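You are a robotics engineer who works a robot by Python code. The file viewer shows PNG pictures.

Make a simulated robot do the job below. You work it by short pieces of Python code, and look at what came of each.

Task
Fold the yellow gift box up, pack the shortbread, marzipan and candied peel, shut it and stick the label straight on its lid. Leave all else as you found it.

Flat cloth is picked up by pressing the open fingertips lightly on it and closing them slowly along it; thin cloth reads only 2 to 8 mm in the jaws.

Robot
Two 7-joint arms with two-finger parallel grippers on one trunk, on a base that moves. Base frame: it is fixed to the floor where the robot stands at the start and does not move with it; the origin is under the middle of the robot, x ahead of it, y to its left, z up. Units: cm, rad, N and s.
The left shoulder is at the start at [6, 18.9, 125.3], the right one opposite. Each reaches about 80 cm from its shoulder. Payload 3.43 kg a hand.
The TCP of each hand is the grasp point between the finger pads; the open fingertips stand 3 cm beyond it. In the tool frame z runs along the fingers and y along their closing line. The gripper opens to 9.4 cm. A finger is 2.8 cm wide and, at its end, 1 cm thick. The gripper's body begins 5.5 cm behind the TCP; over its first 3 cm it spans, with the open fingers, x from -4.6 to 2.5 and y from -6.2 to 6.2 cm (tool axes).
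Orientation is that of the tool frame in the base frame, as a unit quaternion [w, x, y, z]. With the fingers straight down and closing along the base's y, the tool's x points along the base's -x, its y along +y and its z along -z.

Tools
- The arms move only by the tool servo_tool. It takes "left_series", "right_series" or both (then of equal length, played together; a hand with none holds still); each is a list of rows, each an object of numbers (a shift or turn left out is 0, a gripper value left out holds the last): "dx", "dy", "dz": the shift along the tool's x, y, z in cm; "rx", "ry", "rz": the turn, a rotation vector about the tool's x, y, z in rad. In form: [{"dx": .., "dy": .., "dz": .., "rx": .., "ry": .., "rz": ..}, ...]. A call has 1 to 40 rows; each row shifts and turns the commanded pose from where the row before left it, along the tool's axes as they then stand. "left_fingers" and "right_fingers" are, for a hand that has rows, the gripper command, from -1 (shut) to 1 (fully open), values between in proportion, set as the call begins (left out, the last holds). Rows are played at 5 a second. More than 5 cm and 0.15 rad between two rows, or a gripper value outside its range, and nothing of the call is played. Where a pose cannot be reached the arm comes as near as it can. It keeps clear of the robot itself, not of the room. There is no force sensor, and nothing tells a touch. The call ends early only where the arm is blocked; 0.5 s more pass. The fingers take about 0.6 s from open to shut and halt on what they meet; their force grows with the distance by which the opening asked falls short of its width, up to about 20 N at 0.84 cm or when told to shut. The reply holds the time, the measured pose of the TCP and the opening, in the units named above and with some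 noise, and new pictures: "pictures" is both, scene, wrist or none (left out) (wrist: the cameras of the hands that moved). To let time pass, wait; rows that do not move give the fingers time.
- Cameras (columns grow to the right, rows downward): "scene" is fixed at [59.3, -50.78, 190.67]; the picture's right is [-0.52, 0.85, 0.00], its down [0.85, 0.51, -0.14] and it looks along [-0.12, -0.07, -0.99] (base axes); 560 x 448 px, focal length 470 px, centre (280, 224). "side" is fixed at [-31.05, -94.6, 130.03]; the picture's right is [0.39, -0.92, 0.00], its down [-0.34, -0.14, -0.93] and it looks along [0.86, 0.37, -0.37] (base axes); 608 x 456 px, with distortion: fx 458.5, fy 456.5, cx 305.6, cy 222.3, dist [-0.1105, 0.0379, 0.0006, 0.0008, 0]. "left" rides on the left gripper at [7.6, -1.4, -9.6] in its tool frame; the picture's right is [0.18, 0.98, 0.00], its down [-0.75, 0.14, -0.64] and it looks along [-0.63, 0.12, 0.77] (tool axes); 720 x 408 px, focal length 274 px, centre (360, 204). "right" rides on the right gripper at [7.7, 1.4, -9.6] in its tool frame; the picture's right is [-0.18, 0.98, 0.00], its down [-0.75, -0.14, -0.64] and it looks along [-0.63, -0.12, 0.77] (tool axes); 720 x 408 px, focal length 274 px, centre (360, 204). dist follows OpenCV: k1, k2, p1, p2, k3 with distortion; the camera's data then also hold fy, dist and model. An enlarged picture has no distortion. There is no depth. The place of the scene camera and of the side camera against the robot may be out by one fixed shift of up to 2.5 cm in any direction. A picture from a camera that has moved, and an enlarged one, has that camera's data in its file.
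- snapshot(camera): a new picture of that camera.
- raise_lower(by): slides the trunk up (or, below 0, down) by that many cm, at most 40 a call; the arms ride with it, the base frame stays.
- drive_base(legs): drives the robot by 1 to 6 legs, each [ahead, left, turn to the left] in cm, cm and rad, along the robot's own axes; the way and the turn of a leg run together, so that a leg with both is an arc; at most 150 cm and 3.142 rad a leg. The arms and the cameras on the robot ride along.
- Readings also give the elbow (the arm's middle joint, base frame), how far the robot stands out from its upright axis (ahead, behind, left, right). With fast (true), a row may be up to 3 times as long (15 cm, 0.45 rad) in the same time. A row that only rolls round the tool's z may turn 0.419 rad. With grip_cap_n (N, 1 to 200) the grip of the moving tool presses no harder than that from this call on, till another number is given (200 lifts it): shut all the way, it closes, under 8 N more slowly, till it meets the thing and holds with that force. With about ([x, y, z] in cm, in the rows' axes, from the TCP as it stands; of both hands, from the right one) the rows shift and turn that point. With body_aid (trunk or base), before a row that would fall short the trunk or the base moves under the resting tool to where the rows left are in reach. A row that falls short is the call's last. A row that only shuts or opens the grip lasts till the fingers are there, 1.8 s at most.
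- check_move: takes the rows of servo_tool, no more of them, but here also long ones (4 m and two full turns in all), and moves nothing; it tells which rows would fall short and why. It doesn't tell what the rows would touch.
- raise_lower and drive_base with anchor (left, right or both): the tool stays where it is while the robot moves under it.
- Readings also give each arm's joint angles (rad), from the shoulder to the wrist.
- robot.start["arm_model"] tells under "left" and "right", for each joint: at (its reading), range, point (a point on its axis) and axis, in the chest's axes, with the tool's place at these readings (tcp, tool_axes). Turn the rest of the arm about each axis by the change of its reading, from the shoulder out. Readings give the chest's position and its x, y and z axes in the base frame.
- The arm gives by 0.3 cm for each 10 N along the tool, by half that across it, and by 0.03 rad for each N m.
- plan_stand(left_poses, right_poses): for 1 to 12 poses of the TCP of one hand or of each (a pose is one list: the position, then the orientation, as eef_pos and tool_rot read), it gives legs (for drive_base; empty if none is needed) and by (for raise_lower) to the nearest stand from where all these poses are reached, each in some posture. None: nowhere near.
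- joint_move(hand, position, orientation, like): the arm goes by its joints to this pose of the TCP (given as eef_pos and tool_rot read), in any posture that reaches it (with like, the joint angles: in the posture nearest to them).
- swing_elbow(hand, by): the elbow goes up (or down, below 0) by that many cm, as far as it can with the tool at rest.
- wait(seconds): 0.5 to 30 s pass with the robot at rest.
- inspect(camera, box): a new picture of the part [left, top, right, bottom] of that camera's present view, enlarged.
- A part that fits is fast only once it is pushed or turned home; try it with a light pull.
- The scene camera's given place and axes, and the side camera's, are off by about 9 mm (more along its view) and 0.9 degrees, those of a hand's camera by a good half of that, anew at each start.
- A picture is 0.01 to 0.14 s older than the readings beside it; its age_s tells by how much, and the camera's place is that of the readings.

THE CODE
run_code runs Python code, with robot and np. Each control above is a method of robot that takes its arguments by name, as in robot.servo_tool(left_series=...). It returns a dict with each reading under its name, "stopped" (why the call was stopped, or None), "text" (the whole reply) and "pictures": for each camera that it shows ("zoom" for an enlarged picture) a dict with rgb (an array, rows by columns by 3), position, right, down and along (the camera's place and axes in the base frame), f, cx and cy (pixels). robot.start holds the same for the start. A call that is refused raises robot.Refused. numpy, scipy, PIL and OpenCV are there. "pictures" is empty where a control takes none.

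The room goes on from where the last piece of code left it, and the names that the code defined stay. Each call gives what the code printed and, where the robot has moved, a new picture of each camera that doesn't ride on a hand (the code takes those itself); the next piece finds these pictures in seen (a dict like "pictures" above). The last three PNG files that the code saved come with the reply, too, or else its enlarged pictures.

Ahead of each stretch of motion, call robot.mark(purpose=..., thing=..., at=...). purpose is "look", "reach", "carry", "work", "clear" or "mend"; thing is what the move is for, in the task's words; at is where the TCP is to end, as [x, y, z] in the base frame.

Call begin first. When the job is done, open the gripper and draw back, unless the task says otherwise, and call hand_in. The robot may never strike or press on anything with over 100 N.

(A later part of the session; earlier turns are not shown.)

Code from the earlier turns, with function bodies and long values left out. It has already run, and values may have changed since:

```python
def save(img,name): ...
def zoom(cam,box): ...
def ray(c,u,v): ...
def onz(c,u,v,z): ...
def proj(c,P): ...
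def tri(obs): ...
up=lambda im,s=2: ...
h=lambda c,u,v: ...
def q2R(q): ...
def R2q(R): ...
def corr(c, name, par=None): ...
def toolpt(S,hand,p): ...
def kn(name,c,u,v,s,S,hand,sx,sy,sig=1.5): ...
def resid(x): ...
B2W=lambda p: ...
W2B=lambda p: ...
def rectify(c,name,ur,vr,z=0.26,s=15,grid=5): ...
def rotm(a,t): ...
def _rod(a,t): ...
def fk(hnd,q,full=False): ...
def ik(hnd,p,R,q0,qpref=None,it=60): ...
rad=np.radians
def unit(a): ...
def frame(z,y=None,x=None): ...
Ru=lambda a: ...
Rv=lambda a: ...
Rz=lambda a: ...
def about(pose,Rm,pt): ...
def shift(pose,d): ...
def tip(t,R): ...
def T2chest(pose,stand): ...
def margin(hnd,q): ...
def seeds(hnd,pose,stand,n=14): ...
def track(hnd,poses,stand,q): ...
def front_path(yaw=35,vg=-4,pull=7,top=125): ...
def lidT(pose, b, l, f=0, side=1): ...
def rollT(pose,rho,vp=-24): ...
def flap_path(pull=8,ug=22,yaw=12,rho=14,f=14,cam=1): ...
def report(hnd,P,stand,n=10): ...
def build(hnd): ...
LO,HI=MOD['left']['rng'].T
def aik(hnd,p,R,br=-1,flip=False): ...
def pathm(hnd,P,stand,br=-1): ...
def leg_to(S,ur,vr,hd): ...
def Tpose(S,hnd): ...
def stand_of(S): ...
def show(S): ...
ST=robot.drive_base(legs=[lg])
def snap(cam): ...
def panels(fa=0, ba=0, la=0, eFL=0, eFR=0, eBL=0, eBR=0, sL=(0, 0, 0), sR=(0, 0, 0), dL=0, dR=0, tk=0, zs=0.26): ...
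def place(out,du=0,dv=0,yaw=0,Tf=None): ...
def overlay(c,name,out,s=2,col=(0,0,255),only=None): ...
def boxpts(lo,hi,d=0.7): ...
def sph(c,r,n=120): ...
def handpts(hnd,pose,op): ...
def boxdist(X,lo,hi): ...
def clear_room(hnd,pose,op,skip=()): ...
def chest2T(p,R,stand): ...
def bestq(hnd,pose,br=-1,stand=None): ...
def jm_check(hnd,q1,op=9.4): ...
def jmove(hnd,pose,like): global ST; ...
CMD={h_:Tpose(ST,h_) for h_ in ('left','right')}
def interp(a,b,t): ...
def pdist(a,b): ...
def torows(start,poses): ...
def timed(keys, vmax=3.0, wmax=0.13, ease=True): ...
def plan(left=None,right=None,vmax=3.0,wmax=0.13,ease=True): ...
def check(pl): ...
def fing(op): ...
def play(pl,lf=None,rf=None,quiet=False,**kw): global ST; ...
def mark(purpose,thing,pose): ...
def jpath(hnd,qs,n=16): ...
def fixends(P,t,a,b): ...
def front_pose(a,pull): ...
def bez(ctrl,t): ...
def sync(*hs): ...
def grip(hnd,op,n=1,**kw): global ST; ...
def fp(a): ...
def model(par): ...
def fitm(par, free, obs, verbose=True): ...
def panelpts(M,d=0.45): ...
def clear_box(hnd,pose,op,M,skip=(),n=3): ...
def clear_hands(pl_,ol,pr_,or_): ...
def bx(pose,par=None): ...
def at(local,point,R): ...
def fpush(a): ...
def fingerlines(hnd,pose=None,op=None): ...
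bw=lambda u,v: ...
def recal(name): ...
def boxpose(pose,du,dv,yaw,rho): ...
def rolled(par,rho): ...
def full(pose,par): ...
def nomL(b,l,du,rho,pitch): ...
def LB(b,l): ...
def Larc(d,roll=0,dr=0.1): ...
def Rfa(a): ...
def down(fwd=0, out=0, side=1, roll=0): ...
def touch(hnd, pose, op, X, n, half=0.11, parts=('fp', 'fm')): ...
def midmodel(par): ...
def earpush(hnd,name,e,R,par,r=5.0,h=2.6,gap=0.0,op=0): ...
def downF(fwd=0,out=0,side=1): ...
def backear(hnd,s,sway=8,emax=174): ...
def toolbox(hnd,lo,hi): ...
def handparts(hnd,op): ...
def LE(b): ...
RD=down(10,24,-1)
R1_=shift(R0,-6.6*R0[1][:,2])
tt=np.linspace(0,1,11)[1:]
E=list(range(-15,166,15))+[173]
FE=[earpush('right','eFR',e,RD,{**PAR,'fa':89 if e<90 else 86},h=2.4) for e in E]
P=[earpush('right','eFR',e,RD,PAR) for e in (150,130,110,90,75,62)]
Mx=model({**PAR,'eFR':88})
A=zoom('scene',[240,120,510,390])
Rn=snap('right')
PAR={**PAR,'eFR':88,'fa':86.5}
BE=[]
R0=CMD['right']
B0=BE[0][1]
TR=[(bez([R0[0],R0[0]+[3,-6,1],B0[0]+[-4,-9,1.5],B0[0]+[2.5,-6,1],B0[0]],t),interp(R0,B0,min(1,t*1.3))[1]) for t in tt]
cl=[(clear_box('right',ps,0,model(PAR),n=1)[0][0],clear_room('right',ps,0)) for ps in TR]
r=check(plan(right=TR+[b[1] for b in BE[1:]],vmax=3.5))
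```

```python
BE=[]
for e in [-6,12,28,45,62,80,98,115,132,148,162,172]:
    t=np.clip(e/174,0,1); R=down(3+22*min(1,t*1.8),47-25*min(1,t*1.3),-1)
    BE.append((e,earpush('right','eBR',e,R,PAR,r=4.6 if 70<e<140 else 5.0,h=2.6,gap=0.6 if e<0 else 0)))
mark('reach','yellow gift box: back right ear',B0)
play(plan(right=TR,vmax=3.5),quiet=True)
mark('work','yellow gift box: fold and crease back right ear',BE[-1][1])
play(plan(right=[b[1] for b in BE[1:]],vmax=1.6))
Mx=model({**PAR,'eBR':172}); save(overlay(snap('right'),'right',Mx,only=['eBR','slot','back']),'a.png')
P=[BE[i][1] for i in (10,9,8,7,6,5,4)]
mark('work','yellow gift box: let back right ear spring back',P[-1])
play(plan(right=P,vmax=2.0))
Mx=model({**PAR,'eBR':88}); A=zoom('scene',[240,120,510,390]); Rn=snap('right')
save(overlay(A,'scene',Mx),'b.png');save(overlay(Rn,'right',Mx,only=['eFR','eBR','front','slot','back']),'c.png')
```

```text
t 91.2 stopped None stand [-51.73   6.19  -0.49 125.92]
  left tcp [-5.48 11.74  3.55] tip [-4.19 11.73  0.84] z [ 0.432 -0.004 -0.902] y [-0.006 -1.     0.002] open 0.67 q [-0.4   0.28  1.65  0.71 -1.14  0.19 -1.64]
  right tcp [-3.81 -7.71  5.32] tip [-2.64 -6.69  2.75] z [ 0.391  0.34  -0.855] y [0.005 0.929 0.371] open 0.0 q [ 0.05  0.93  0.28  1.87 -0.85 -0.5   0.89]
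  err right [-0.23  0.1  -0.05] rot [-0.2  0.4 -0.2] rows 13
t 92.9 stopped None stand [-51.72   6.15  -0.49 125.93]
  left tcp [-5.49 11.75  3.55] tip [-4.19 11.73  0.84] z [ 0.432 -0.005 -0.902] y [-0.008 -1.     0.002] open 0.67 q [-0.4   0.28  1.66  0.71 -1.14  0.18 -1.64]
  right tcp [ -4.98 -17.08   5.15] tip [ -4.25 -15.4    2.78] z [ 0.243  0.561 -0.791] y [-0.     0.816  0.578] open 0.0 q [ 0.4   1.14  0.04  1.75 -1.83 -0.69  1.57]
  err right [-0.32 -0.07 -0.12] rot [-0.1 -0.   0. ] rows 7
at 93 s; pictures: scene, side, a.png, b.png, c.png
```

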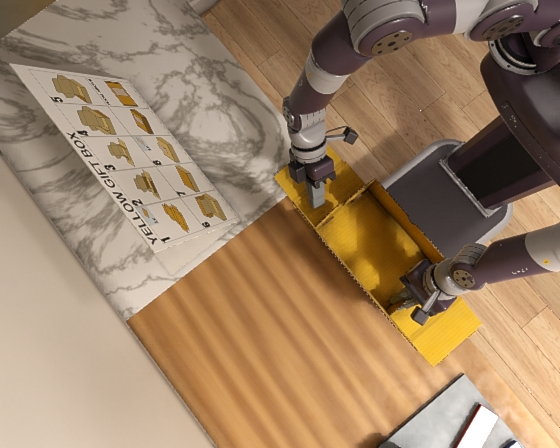

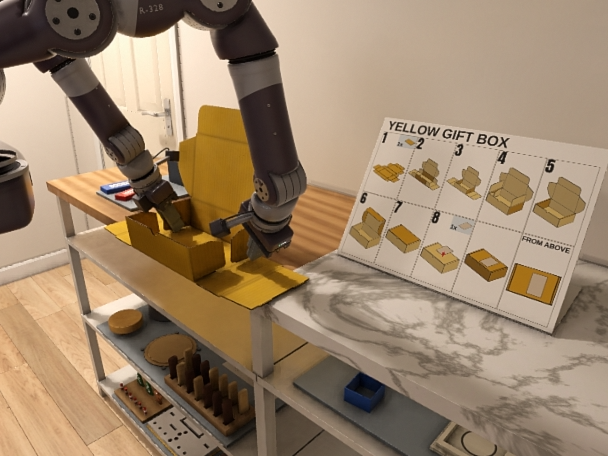

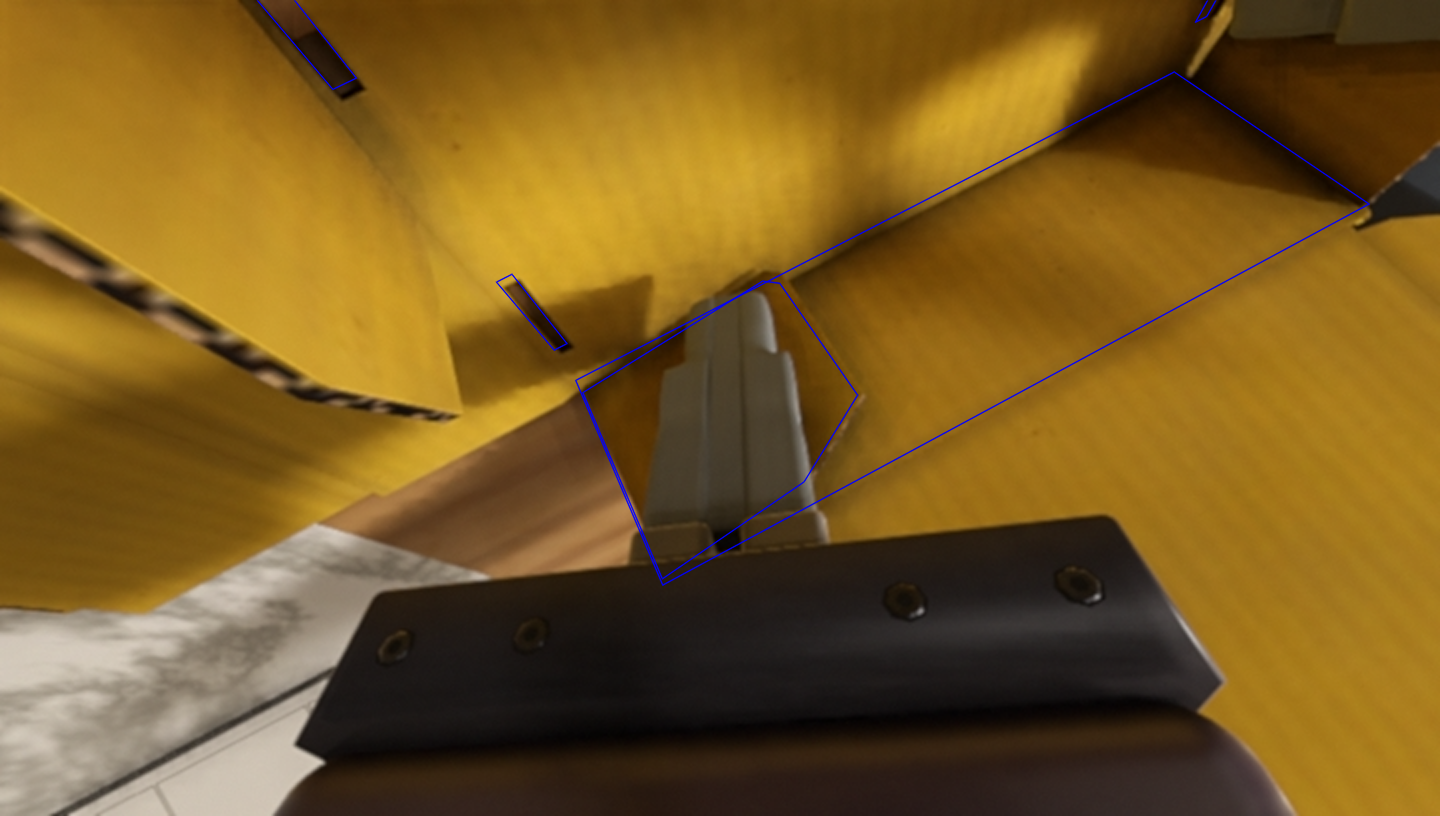

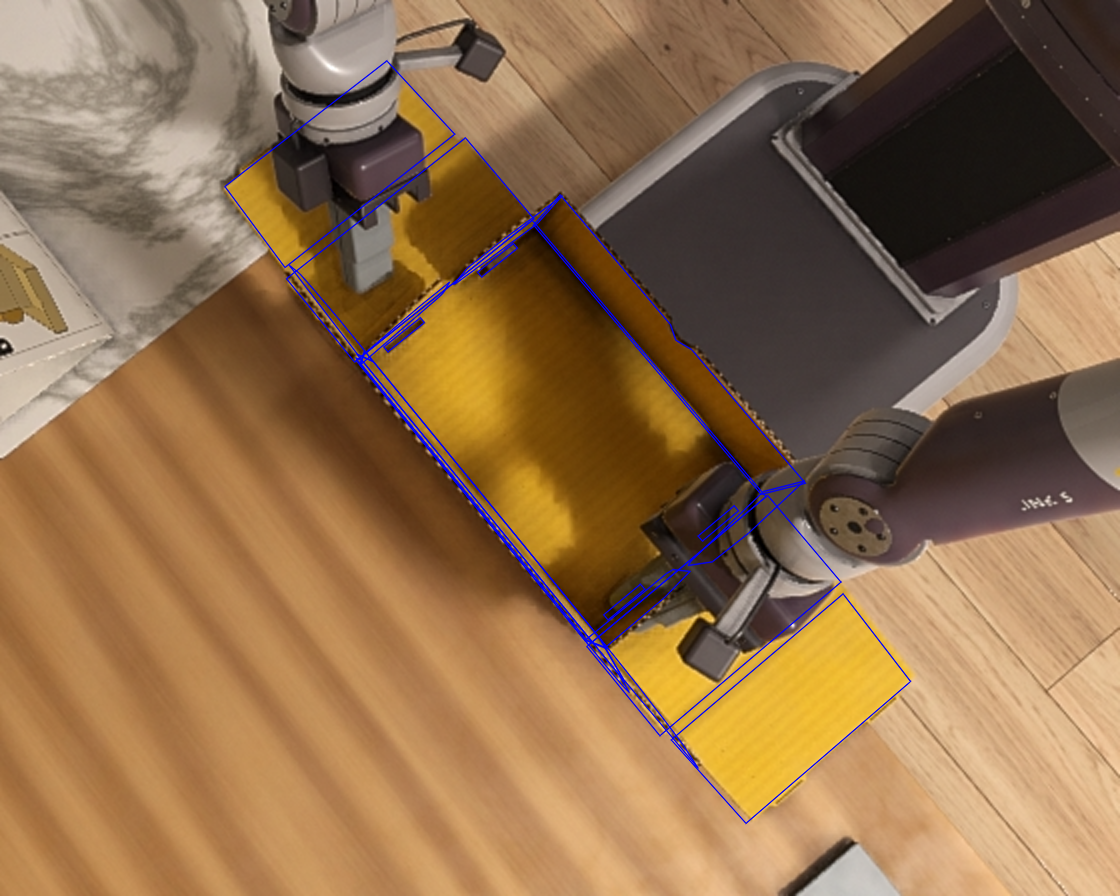

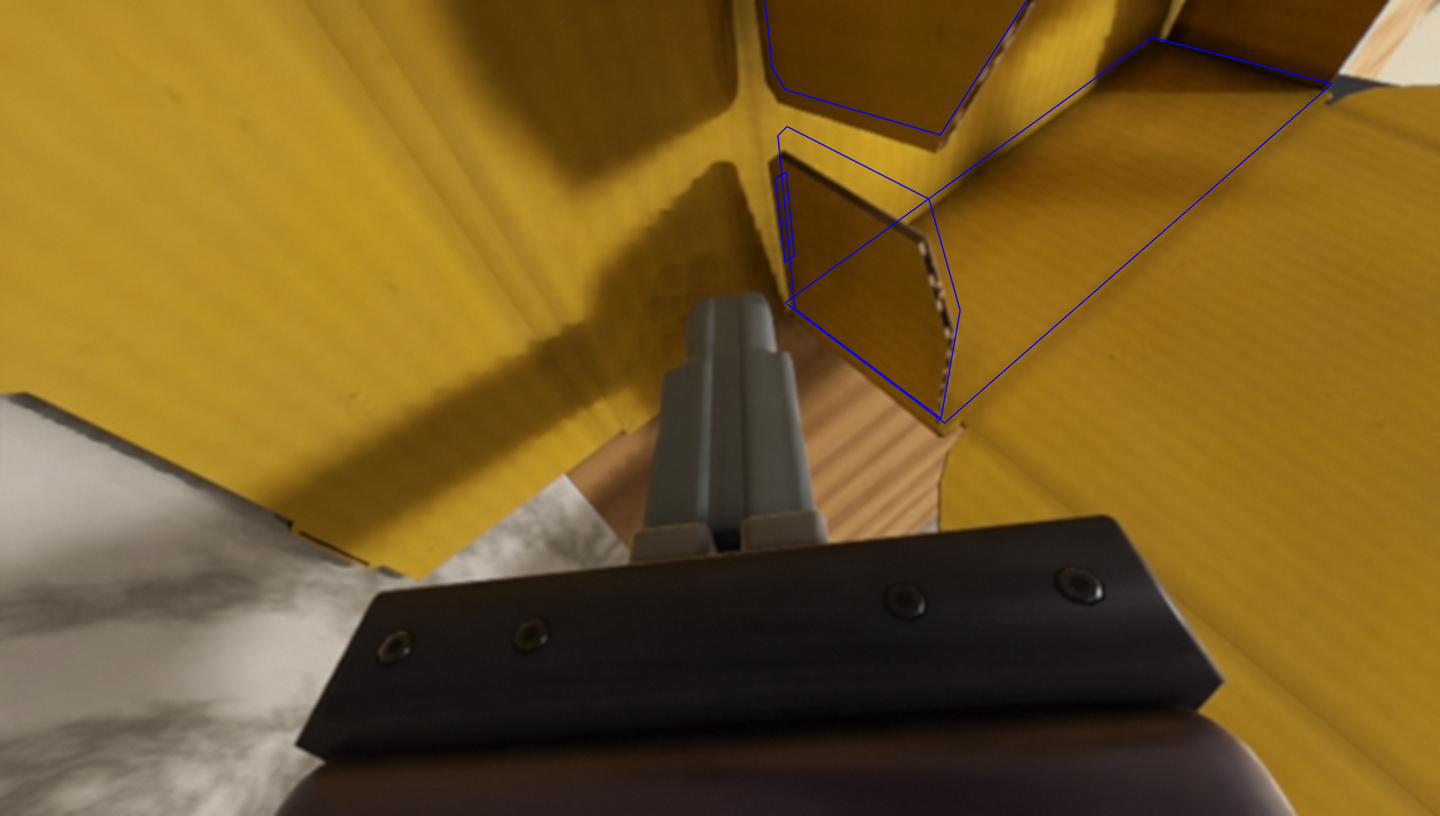

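```python
show(ST)
PAR['eBR']=85
zs=zoom('scene',[240,120,510,390]); zd=zoom('side',[100,90,330,320])
save(up(zs['rgb'],2),'a.png'); save(up(zd['rgb'],2),'b.png')
pr=snap('right'); save(up(pr['rgb'],2),'c.png')
```

```text
t 92.9 stopped None stand [-51.72   6.15  -0.49 125.93]
  left tcp [-5.49 11.75  3.55] tip [-4.19 11.73  0.84] z [ 0.432 -0.005 -0.902] y [-0.008 -1.     0.002] open 0.67 q [-0.4   0.28  1.66  0.71 -1.14  0.18 -1.64]
  right tcp [ -4.98 -17.08   5.15] tip [ -4.25 -15.4    2.78] z [ 0.243  0.561 -0.791] y [-0.     0.816  0.578] open 0.0 q [ 0.4   1.14  0.04  1.75 -1.83 -0.69  1.57]
at 93 s; pictures: a.png, b.png, c.png
```

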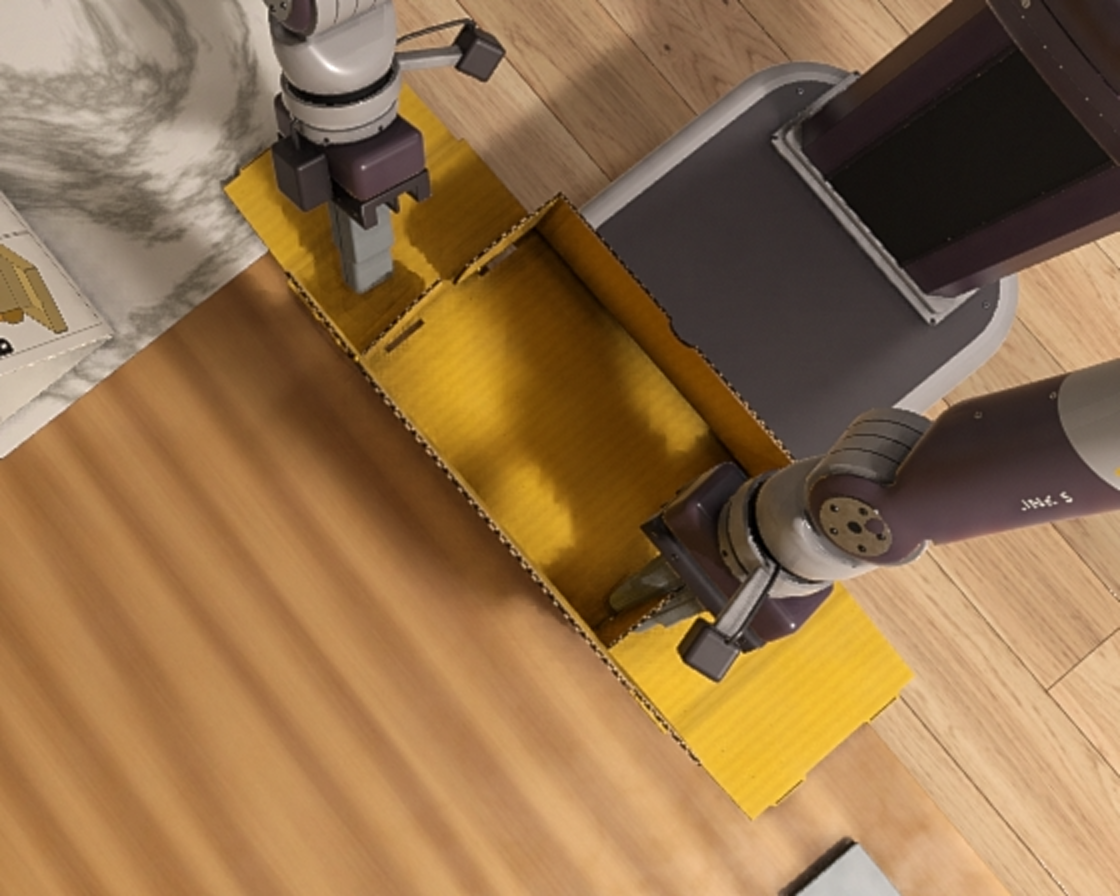

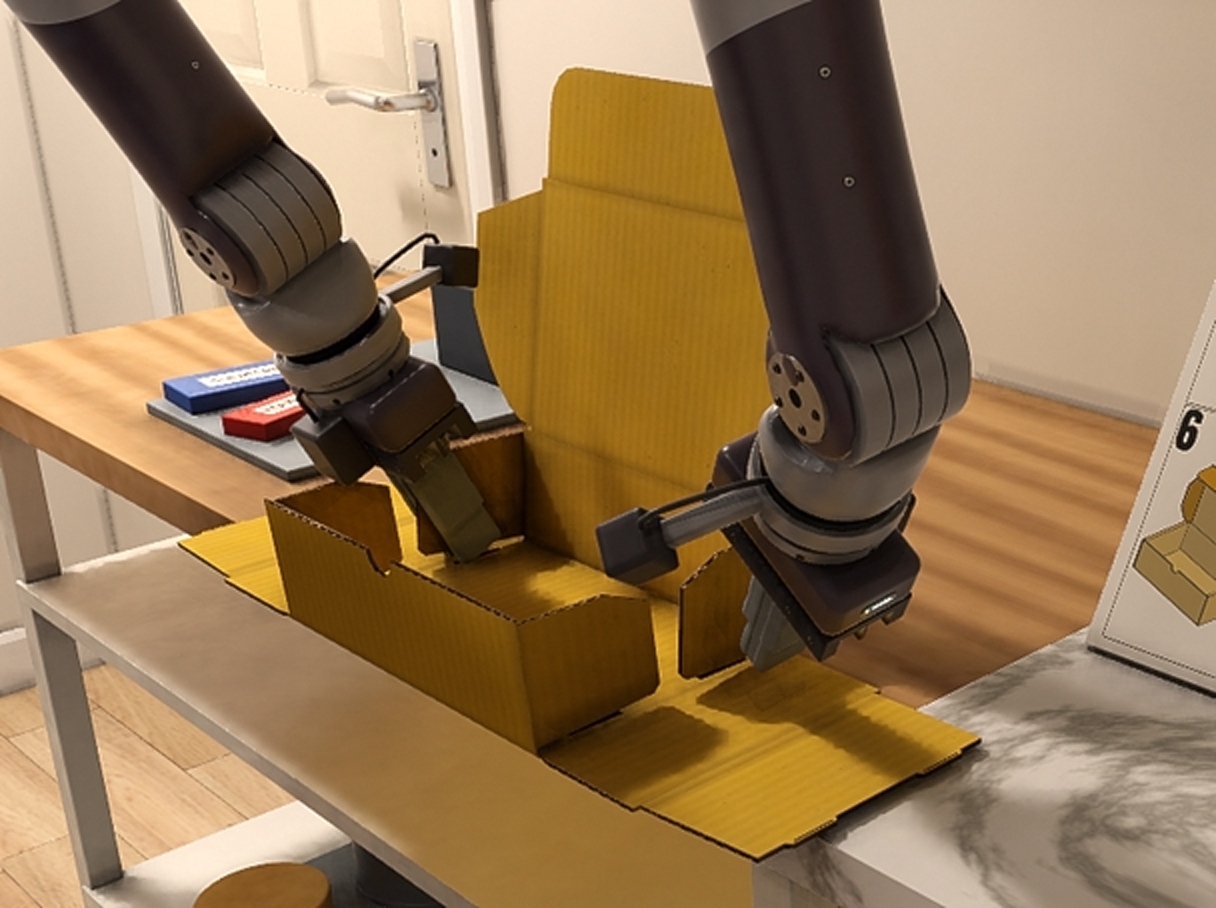

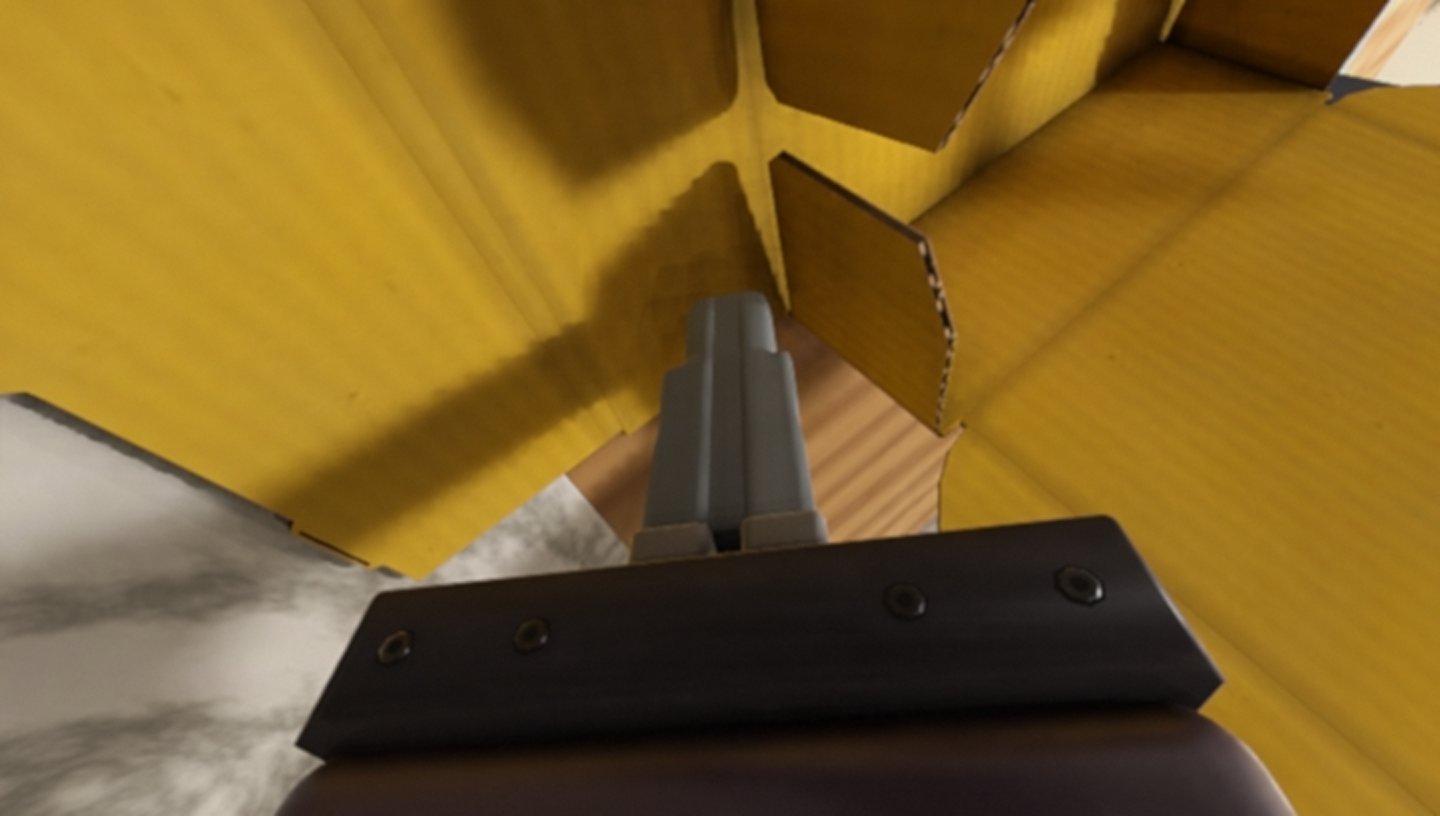

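```python
print(LO,HI)
M=model(PAR)
save(overlay(zs,'scene',M),'a.png'); save(overlay(zd,'side',M),'b.png'); save(overlay(pr,'right',M),'c.png')
```

```text
[-2.25147 -0.31416 -0.45379  0.03491 -2.86234 -2.00713 -3.00197] [2.25147 2.70526 1.65806 2.56563 2.86234 0.95993 3.00197]
at 93 s; pictures: a.png, b.png, c.png
```

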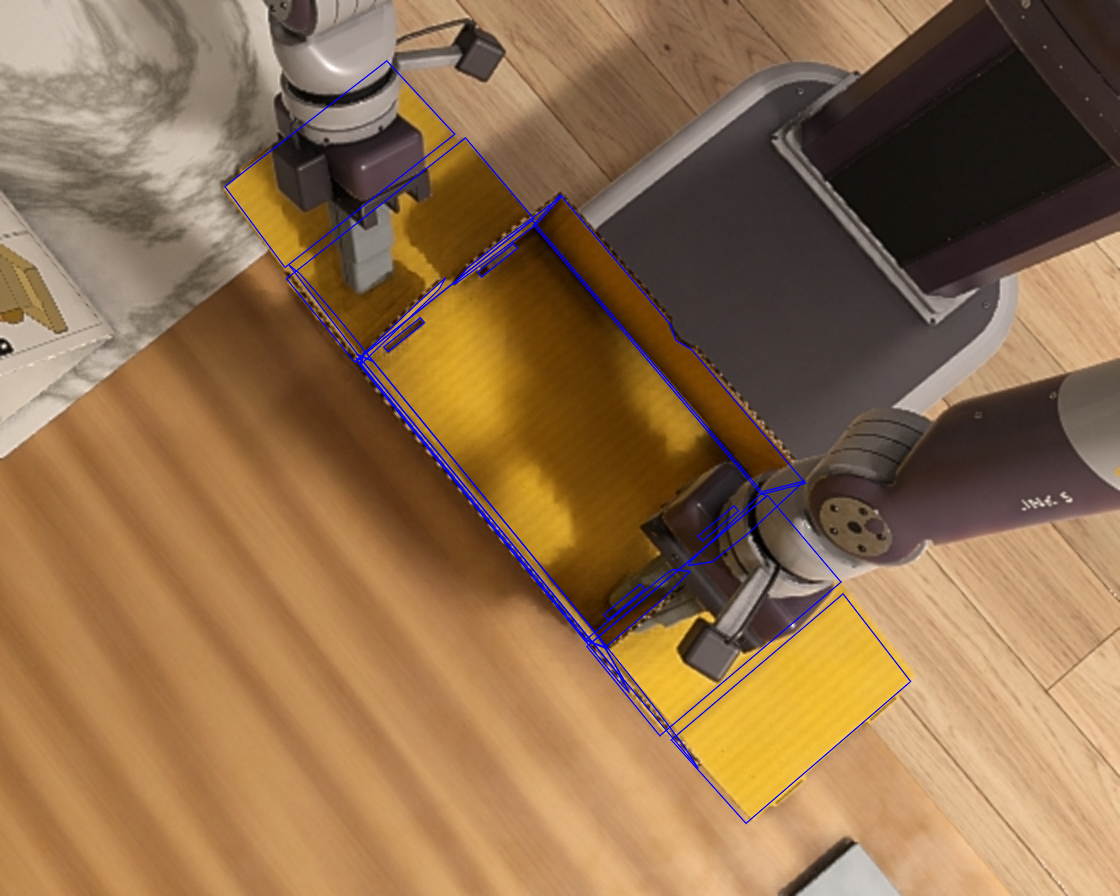

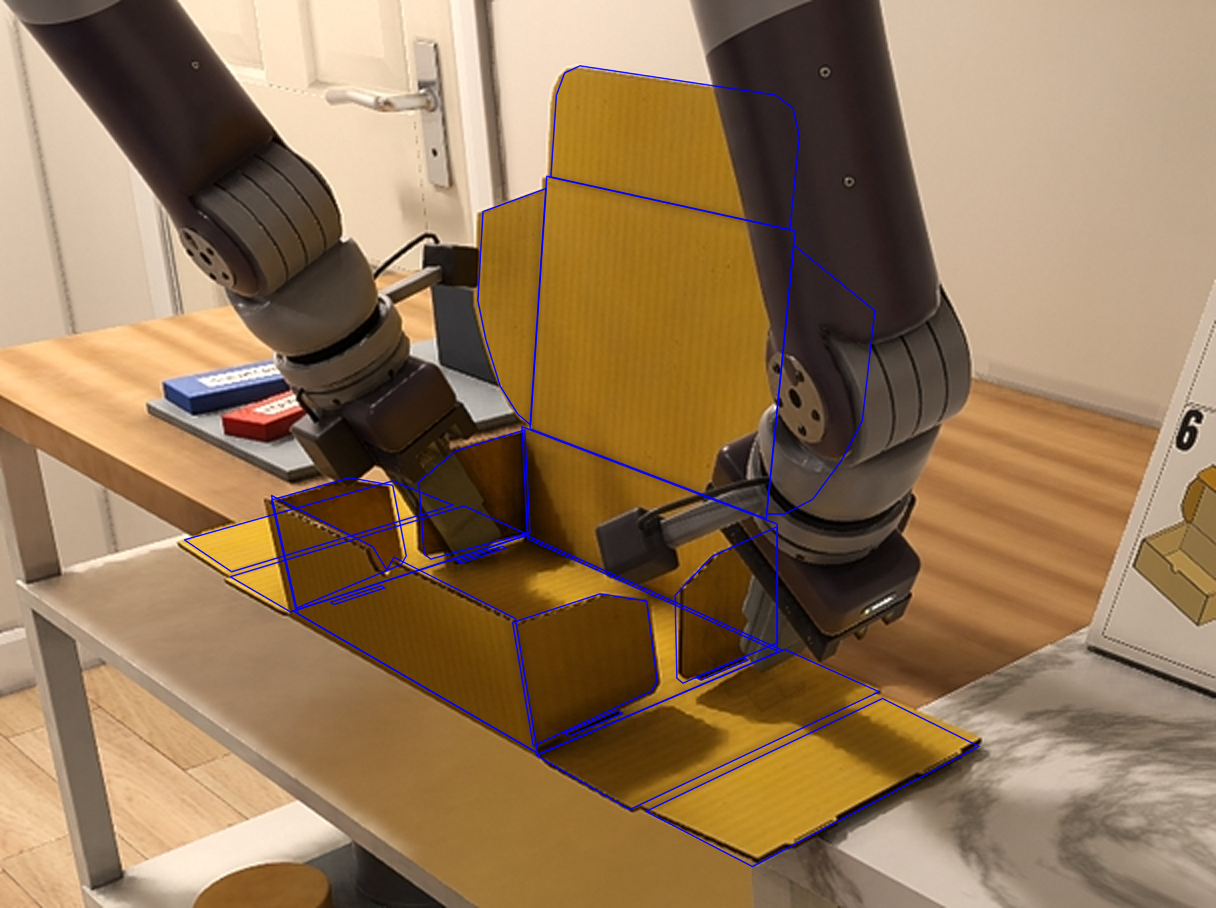

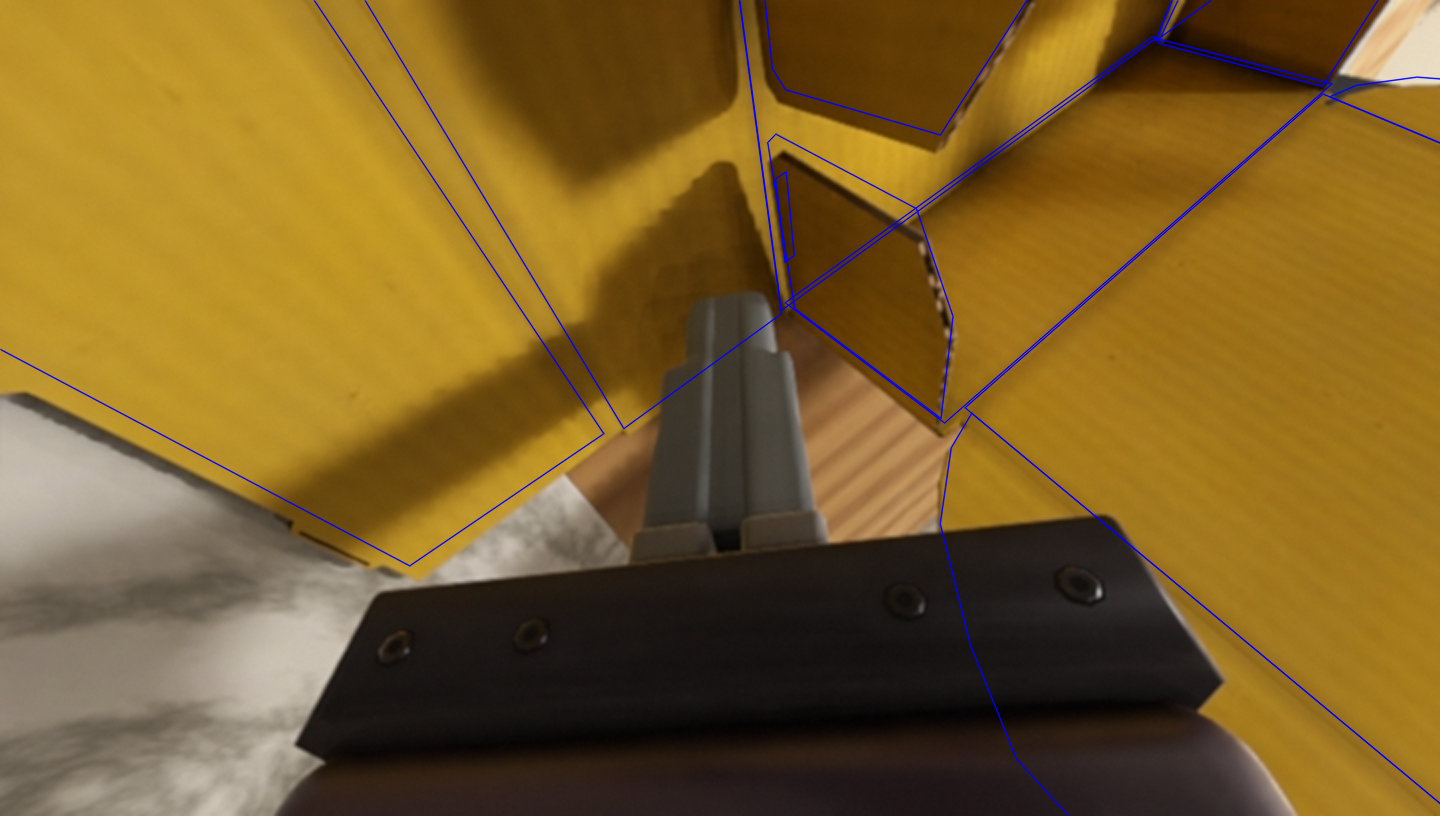

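```python
zr=zoom('side',[215,225,300,320]); save(up(zr['rgb'],2),'a.png')
for f in (15,20,25,30,35):
    s=''
    for o,t in ((45,[-13.3,-24,-3]),(45,[-12,-21,6]),(45,[-8,-11,8]),(30,[-7,-10.2,6.3]),(15,[-6.5,-10,4.7]),(0,[-6.5,-10,3.4]),(0,[-6.5,-11.5,2])):
        ps=tip(t,down(f,o,-1))
        q,m=bestq('right',ps,-1); s+=' | %.2f j5 %.2f j6 %.2f'%(m,q[4],q[5])
    print(f,s)
```

```text
15  | 0.60 j5 -2.26 j6 -0.95 | 0.67 j5 -2.19 j6 -0.94 | 0.82 j5 -1.95 j6 -0.87 | 0.84 j5 -1.81 j6 -0.57 | 0.86 j5 -1.50 j6 -0.28 | 0.85 j5 0.47 j6 -0.05 | 0.87 j5 0.12 j6 -0.09
20  | 0.69 j5 -2.18 j6 -0.93 | 0.73 j5 -2.13 j6 -0.93 | 0.86 j5 -1.84 j6 -0.85 | 0.85 j5 -1.53 j6 -0.57 | 0.81 j5 -0.97 j6 -0.34 | 0.87 j5 0.14 j6 -0.22 | 0.83 j5 0.05 j6 -0.26
25  | 0.78 j5 -2.08 j6 -0.91 | 0.82 j5 -2.04 j6 -0.92 | 0.88 j5 -1.72 j6 -0.85 | 0.84 j5 -1.33 j6 -0.60 | 0.84 j5 -0.72 j6 -0.42 | 0.80 j5 0.10 j6 -0.39 | 0.82 j5 0.05 j6 -0.39
30  | 0.82 j5 -1.99 j6 -0.90 | 0.85 j5 -1.94 j6 -0.91 | 0.83 j5 -1.60 j6 -0.85 | 0.81 j5 -1.10 j6 -0.66 | 0.77 j5 -0.52 j6 -0.57 | 0.80 j5 0.10 j6 -0.52 | 0.81 j5 0.04 j6 -0.57
35  | 0.86 j5 -1.89 j6 -0.91 | 0.81 j5 -1.80 j6 -0.90 | 0.86 j5 -1.44 j6 -0.88 | 0.79 j5 -0.96 j6 -0.74 | 0.77 j5 -0.43 j6 -0.68 | 0.77 j5 0.10 j6 -0.70 | 0.76 j5 0.04 j6 -0.74
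at 93 s; pictures: a.png
```

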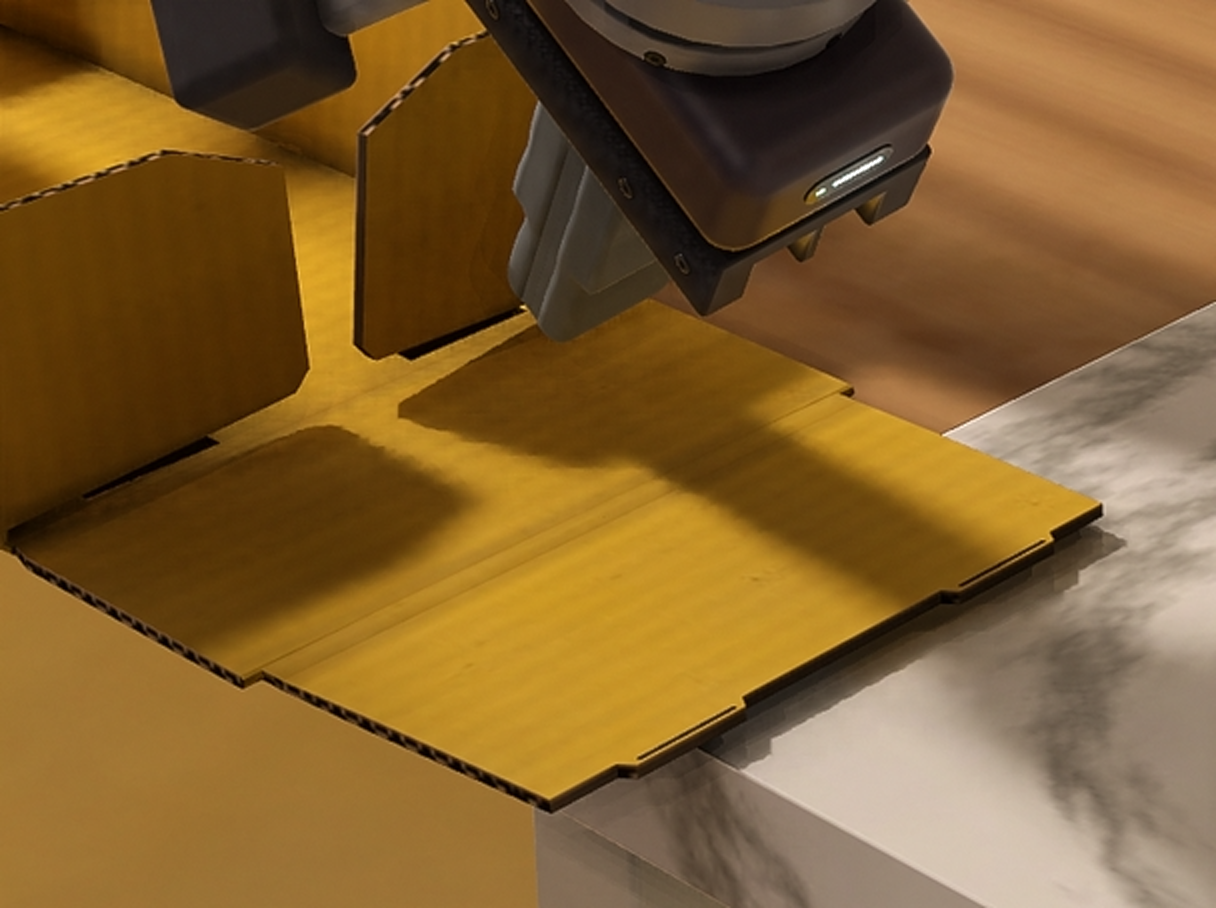

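```python
E={'top':np.array([[-11.25,-40,0],[-11.25,-10,0],[-11.25,-10,-3.6],[-11.25,-40,-3.6]]),'leg':np.array([[-11.25,-20,-3.6],[-11.25,-24,-3.6],[-11.25,-24,-12],[-11.25,-20,-12]])}
z2=zoom('side',[200,240,330,370]); save(overlay(z2,'side',{**E,**{k:M[k] for k in('outR','inR')}}),'a.png')
from scipy.optimize import minimize
from scipy.spatial import ConvexHull
def fingerpolys(pose,op,side):
    # convex pieces of the fingers projected on (w,z); w inward from the outer wall's hinge (box frame pose)
    o=op/2; out=[]
    for sg in (1,-1):
        for lo,hi in (([-1.38,o,0.3],[1.38,o+1,3]),([-1.38,o-0.22,-5.5],[1.38,o+1.5,0.3])):
            c=np.array([[x,sg*y,z] for x in (lo[0],hi[0]) for y in (lo[1],hi[1]) for z in (lo[2],hi[2])]); X=pose[0]+c@pose[1].T
            Y=np.c_[11.8-side*X[:,1],X[:,2]]; out.append(Y[ConvexHull(Y).vertices])
    return out
def chain(a):
    b=np.cumsum(rad(np.asarray(a))); P=[np.array([0,0.11])]
    for L,t in zip((7.15,0.65,7.1),b): P.append(P[-1]+L*np.array([-np.cos(t),np.sin(t)]))
    return np.array(P)
def chainpts(a):
    P=chain(a); return np.vstack([P[i]+(P[i+1]-P[i])*np.linspace(0,1,n)[:,None] for i,n in ((0,72),(1,6),(2,72))])
def pen(a,polys):
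    X=chainpts(a); e=0
    for Y in polys:
        d=np.roll(Y,-1,0)-Y; n=np.c_[d[:,1],-d[:,0]]/np.linalg.norm(d,axis=1)[:,None]
        sd=((X[:,None,:]-Y[None])*n[None]).sum(-1).max(1)-0.11
        e+=(np.minimum(sd,0)**2).sum()
    return e
def simfold(seq,side,k=(1,1,1),a0=(1,1,1)):
    a=np.array(a0,float); out=[]
    for pose,op in seq:
        polys=fingerpolys(pose,op,side)
        f=lambda x:(np.array(k)*rad(x)**2).sum()+300*pen(x,polys)+2000*rad(max(0,x[0]-92))**2+2000*rad(min(0,x[0]))**2
        for it in range(2):
            r=minimize(f,a,method='L-BFGS-B',bounds=[(x-1.0,x+6) for x in a]); a=r.x
        out.append((a.copy(),pen(a,polys)))
    return out
def sidepose(Aw,Az,ub,tau,f,op,side,mk):
    # outer fingertip's pad edge at (w,z), box frame
    R=mk(f,tau,side); yo=R[:,1]*np.sign(R[1,1]*side)   # outboard jaw direction
    t=np.array([ub,side*(11.8-Aw),Az])-yo*op/2
    return tip(t,R)
def innerpose(Bw,Bz,ub,tau,f,op,side,mk):
    # inner fingertip's back edge at (w,z)
    R=mk(f,tau,side); yo=R[:,1]*np.sign(R[1,1]*side)
    t=np.array([ub,side*(11.8-Bw),Bz])+yo*(op/2+1)
    return tip(t,R)
def foldkeys(side,mk,op=4.2,f=25):
    I=lambda w,z,u,t:innerpose(w,z,u,t,f,op,side,mk); A=lambda w,z,u,t:sidepose(w,z,u,t,f,op,side,mk)
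    return [I(-12.6,-3.3,-5.6,42),I(-12.5,-1.5,-5.6,42),I(-12.0,1.5,-5.6,42),I(-10.8,4.6,-5.5,42),I(-8.6,7.4,-5.0,42),I(-5.6,9.4,-3.6,42),I(-2.2,10.3,-2.0,42),I(1.0,10.2,-0.6,42),
            A(-0.6,6.3,0.5,40),A(-0.4,5.3,1.0,28),A(-0.35,4.3,1.3,14),A(-0.33,3.4,1.5,0)]
K=foldkeys(-1,down)
def dense(K,n=12): return [interp(a,b,t) for a,b in zip(K[:-1],K[1:]) for t in np.arange(n)/n]+[K[-1]]
D=dense(K)
for k in ((1,1,1),(1,3,3),(1,0.5,0.5)):
    o=simfold([(p,4.2) for p in D],-1,k)
    print(k); print([ (np.round(o[i][0]).tolist(),round(o[i][1],3)) for i in range(0,len(D),12)])
```

```text
(1, 1, 1)
[([0.0, 0.0, 0.0], np.float64(0.0)), ([5.0, 3.0, 2.0], np.float64(0.0)), ([12.0, 7.0, 6.0], np.float64(0.0)), ([20.0, 11.0, 10.0], np.float64(0.0)), ([32.0, 14.0, 13.0], np.float64(0.0)), ([52.0, 15.0, 12.0], np.float64(0.0)), ([65.0, 27.0, 22.0], np.float64(0.0)), ([73.0, 41.0, 34.0], np.float64(0.0)), ([89.0, 41.0, 34.0], np.float64(0.0)), ([90.0, 57.0, 50.0], np.float64(0.0)), ([88.0, 66.0, 66.0], np.float64(0.0)), ([90.0, 72.0, 75.0], np.float64(0.0))]
(1, 3, 3)
[([0.0, 0.0, 0.0], np.float64(0.0)), ([6.0, 1.0, 1.0], np.float64(0.0)), ([16.0, 3.0, 3.0], np.float64(0.0)), ([26.0, 5.0, 4.0], np.float64(0.0)), ([39.0, 6.0, 5.0], np.float64(0.0)), ([57.0, 6.0, 5.0], np.float64(0.0)), ([77.0, 7.0, 5.0], np.float64(0.0)), ([92.0, 14.0, 11.0], np.float64(0.0)), ([92.0, 39.0, 30.0], np.float64(0.0)), ([90.0, 56.0, 52.0], np.float64(0.0)), ([88.0, 66.0, 65.0], np.float64(0.0)), ([90.0, 75.0, 71.0], np.float64(0.0))]
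(1, 0.5, 0.5)
[([0.0, 0.0, 0.0], np.float64(0.0)), ([3.0, 4.0, 3.0], np.float64(0.0)), ([9.0, 10.0, 9.0], np.float64(0.0)), ([14.0, 16.0, 15.0], np.float64(0.0)), ([27.0, 22.0, 19.0], np.float64(0.0)), ([38.0, 33.0, 28.0], np.float64(0.0)), ([36.0, 49.0, 44.0], np.float64(0.0)), ([16.0, 65.0, 61.0], np.float64(0.0)), ([11.0, 73.0, 69.0], np.float64(0.0)), ([6.0, 76.0, 74.0], np.float64(0.0)), ([1.0, 79.0, 78.0], np.float64(0.0)), ([-0.0, 81.0, 83.0], np.float64(0.0))]
at 93 s; pictures: a.png
```

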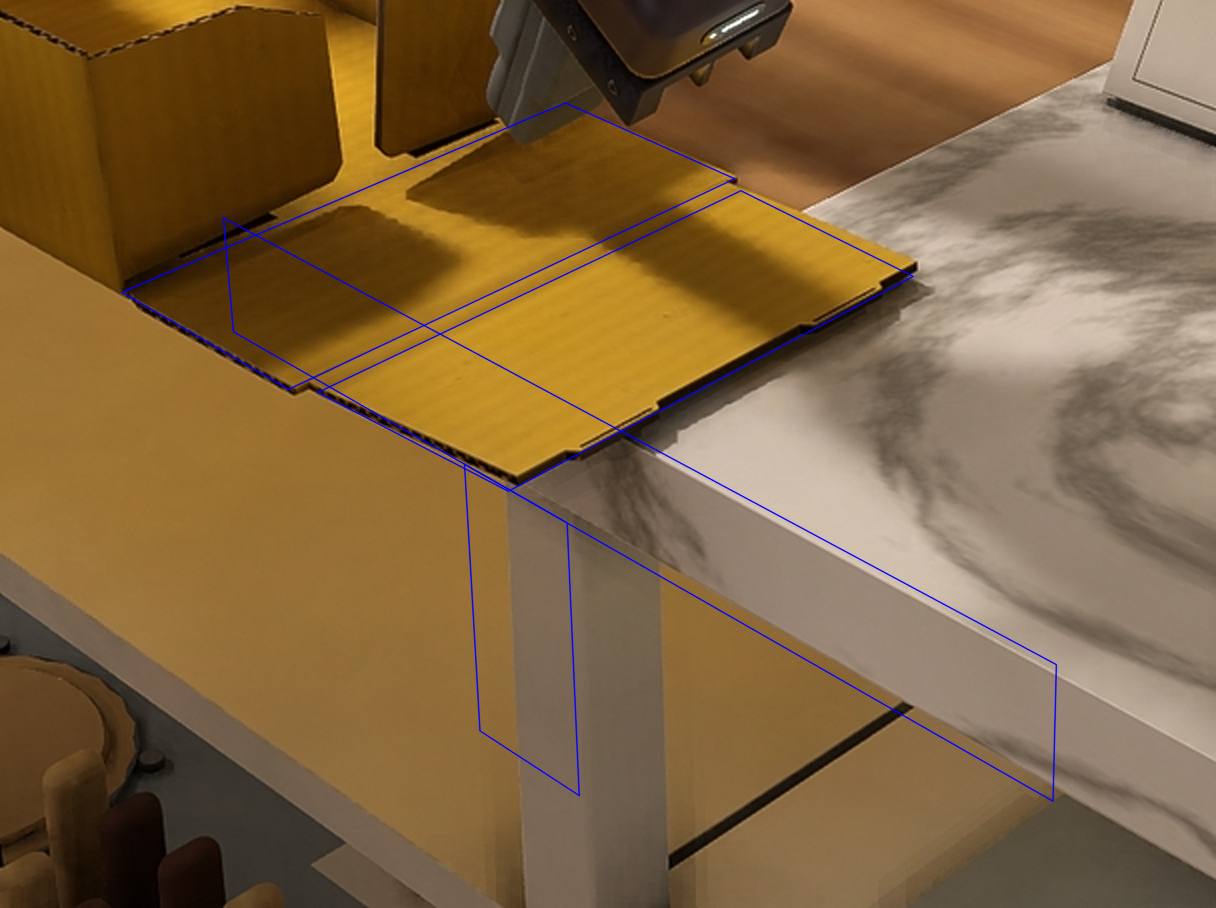

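```python
def foldkeys(side,mk,op=4.2,f=25):
    I=lambda w,z,u,t:innerpose(w,z,u,t,f,op,side,mk); A=lambda w,z,u,t:sidepose(w,z,u,t,f,op,side,mk)
    return [I(-12.6,-3.0,-5.6,42),I(-12.5,-1.3,-5.6,42),I(-11.9,1.4,-5.6,42),I(-10.5,4.1,-5.5,42),I(-8.2,6.3,-5.2,42),I(-5.4,7.7,-4.0,42),I(-2.5,8.5,-2.4,42),I(0.5,9.1,-0.8,42),
            A(-0.6,6.2,0.5,40),A(-0.4,5.3,1.0,28),A(-0.35,4.3,1.3,14),A(-0.33,3.4,1.5,0)]
K=foldkeys(-1,down); D=dense(K)
for k in ((1,1,1),(1,3,3),(1,0.5,0.5),(1,0.3,0.3)):
    o=simfold([(p,4.2) for p in D],-1,k)
    print(k,[ (np.round(o[i][0]).astype(int).tolist(),float(round(o[i][1],3))) for i in range(0,len(D),12)])
o=simfold([(p,4.2) for p in D],-1,(1,1,1))
for i,ps in enumerate(K):
    a=o[12*i][0]; Mi=midmodel({**PAR,'sR1':a[0],'sR2':a[1],'sR3':a[2]}); P=bx(ps)
    print(i,(P[0]+3*P[1][:,2]).round(1),clear_room('right',P,4.2),clear_box('right',P,4.2,Mi,skip=(('f','inR'),('f','outR')),n=3),clear_hands(CMD['left'],0.7,P,4.2))
```

```text
(1, 1, 1) [([1, 0, 0], 0.0), ([5, 3, 3], 0.0), ([12, 7, 6], 0.0), ([20, 11, 10], 0.0), ([31, 14, 12], 0.0), ([53, 10, 6], 0.0), ([73, 11, 5], 0.0), ([90, 23, 15], 0.0), ([92, 40, 31], 0.0), ([90, 58, 49], 0.0), ([88, 66, 66], 0.0), ([90, 72, 75], 0.0)]
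(1, 3, 3) [([1, 0, 0], 0.0), ([7, 1, 1], 0.0), ([16, 3, 3], 0.0), ([26, 5, 4], 0.0), ([38, 6, 5], 0.0), ([55, 3, 2], 0.0), ([75, 4, 2], 0.0), ([92, 16, 10], 0.0), ([92, 39, 32], 0.0), ([90, 57, 50], 0.0), ([88, 66, 65], 0.0), ([90, 75, 71], 0.0)]
(1, 0.5, 0.5) [([1, 1, 1], 0.0), ([4, 4, 4], 0.0), ([9, 10, 9], 0.0), ([14, 16, 15], 0.0), ([27, 21, 17], 0.0), ([48, 26, 18], 0.0), ([66, 37, 23], 0.0), ([85, 41, 16], 0.0), ([88, 43, 34], 0.0), ([90, 56, 52], 0.0), ([88, 66, 66], 0.0), ([90, 72, 75], 0.0)]
(1, 0.3, 0.3) [([1, 1, 1], 0.0), ([3, 5, 5], 0.0), ([6, 12, 11], 0.0), ([11, 19, 18], 0.0), ([21, 30, 24], 0.0), ([31, 46, 37], 0.0), ([16, 59, 57], 0.0), ([4, 68, 65], 0.0), ([4, 71, 68], 0.0), ([0, 47, 44], 0.0), ([0, 23, 20], 0.0), ([0, 0, 0], 0.0)]
0 [-13.6 -26.7  -5.1] (1.07, 'fp', 'table') [(4.3, 'body', 'inR'), (5.8, 'cube', 'inR'), (9.5, 'flange', 'inR')] (32.8, 'body', 'fp')
1 [-13.6 -26.6  -3.4] (1.07, 'fp', 'table') [(4.4, 'body', 'inR'), (5.8, 'cube', 'inR'), (9.6, 'flange', 'inR')] (32.2, 'body', 'fp')
2 [-13.6 -26.   -0.7] (1.07, 'fm', 'table') [(4.6, 'body', 'inR'), (5.9, 'cube', 'inR'), (9.8, 'flange', 'inR')] (31.0, 'body', 'fp')
3 [-13.5 -24.6   2. ] (1.01, 'fm', 'table') [(4.5, 'body', 'inR'), (5.9, 'cube', 'inR'), (9.7, 'flange', 'inR')] (29.1, 'body', 'fp')
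4 [-13.2 -22.3   4.2] (2.58, 'fm', 'table') [(4.0, 'body', 'inR'), (5.6, 'cube', 'inR'), (8.1, 'fp', 'eFR')] (26.6, 'body', 'fp')
5 [-12.  -19.5   5.6] (3.64, 'fm', 'table') [(2.9, 'body', 'inR'), (5.3, 'fp', 'eFR'), (5.7, 'cube', 'inR')] (23.5, 'body', 'fp')
6 [-10.4 -16.6   6.4] (4.04, 'fm', 'table') [(2.6, 'fp', 'eFR'), (4.0, 'body', 'inR'), (4.4, 'fp', 'eBR')] (20.5, 'body', 'fp')
7 [ -8.8 -13.6   7. ] (4.61, 'fm', 'table') [(1.5, 'fp', 'eFR'), (2.8, 'fp', 'eBR'), (3.2, 'fm', 'eFR')] (17.5, 'body', 'fp')
8 [ -7.5 -10.8   7.5] (5.2, 'fm', 'table') [(0.4, 'fm', 'eFR'), (0.6, 'fm', 'eBR'), (3.7, 'fp', 'eBR')] (14.6, 'body', 'fp')
9 [ -7.  -10.4   6.3] (4.36, 'fm', 'table') [(0.1, 'fm', 'eBR'), (0.4, 'fm', 'eFR'), (3.4, 'fp', 'eBR')] (13.9, 'body', 'fp')
10 [ -6.7 -10.1   4.8] (3.5, 'fm', 'table') [(0.1, 'fm', 'eBR'), (0.6, 'fm', 'eFR'), (3.4, 'fp', 'eFR')] (13.5, 'body', 'body')
11 [ -6.5 -10.1   3.4] (2.81, 'fm', 'table') [(0.0, 'fm', 'eBR'), (0.4, 'fm', 'eFR'), (2.7, 'fm', 'base')] (11.5, 'body', 'body')
at 93 s; pictures: none, as the robot has not moved
```

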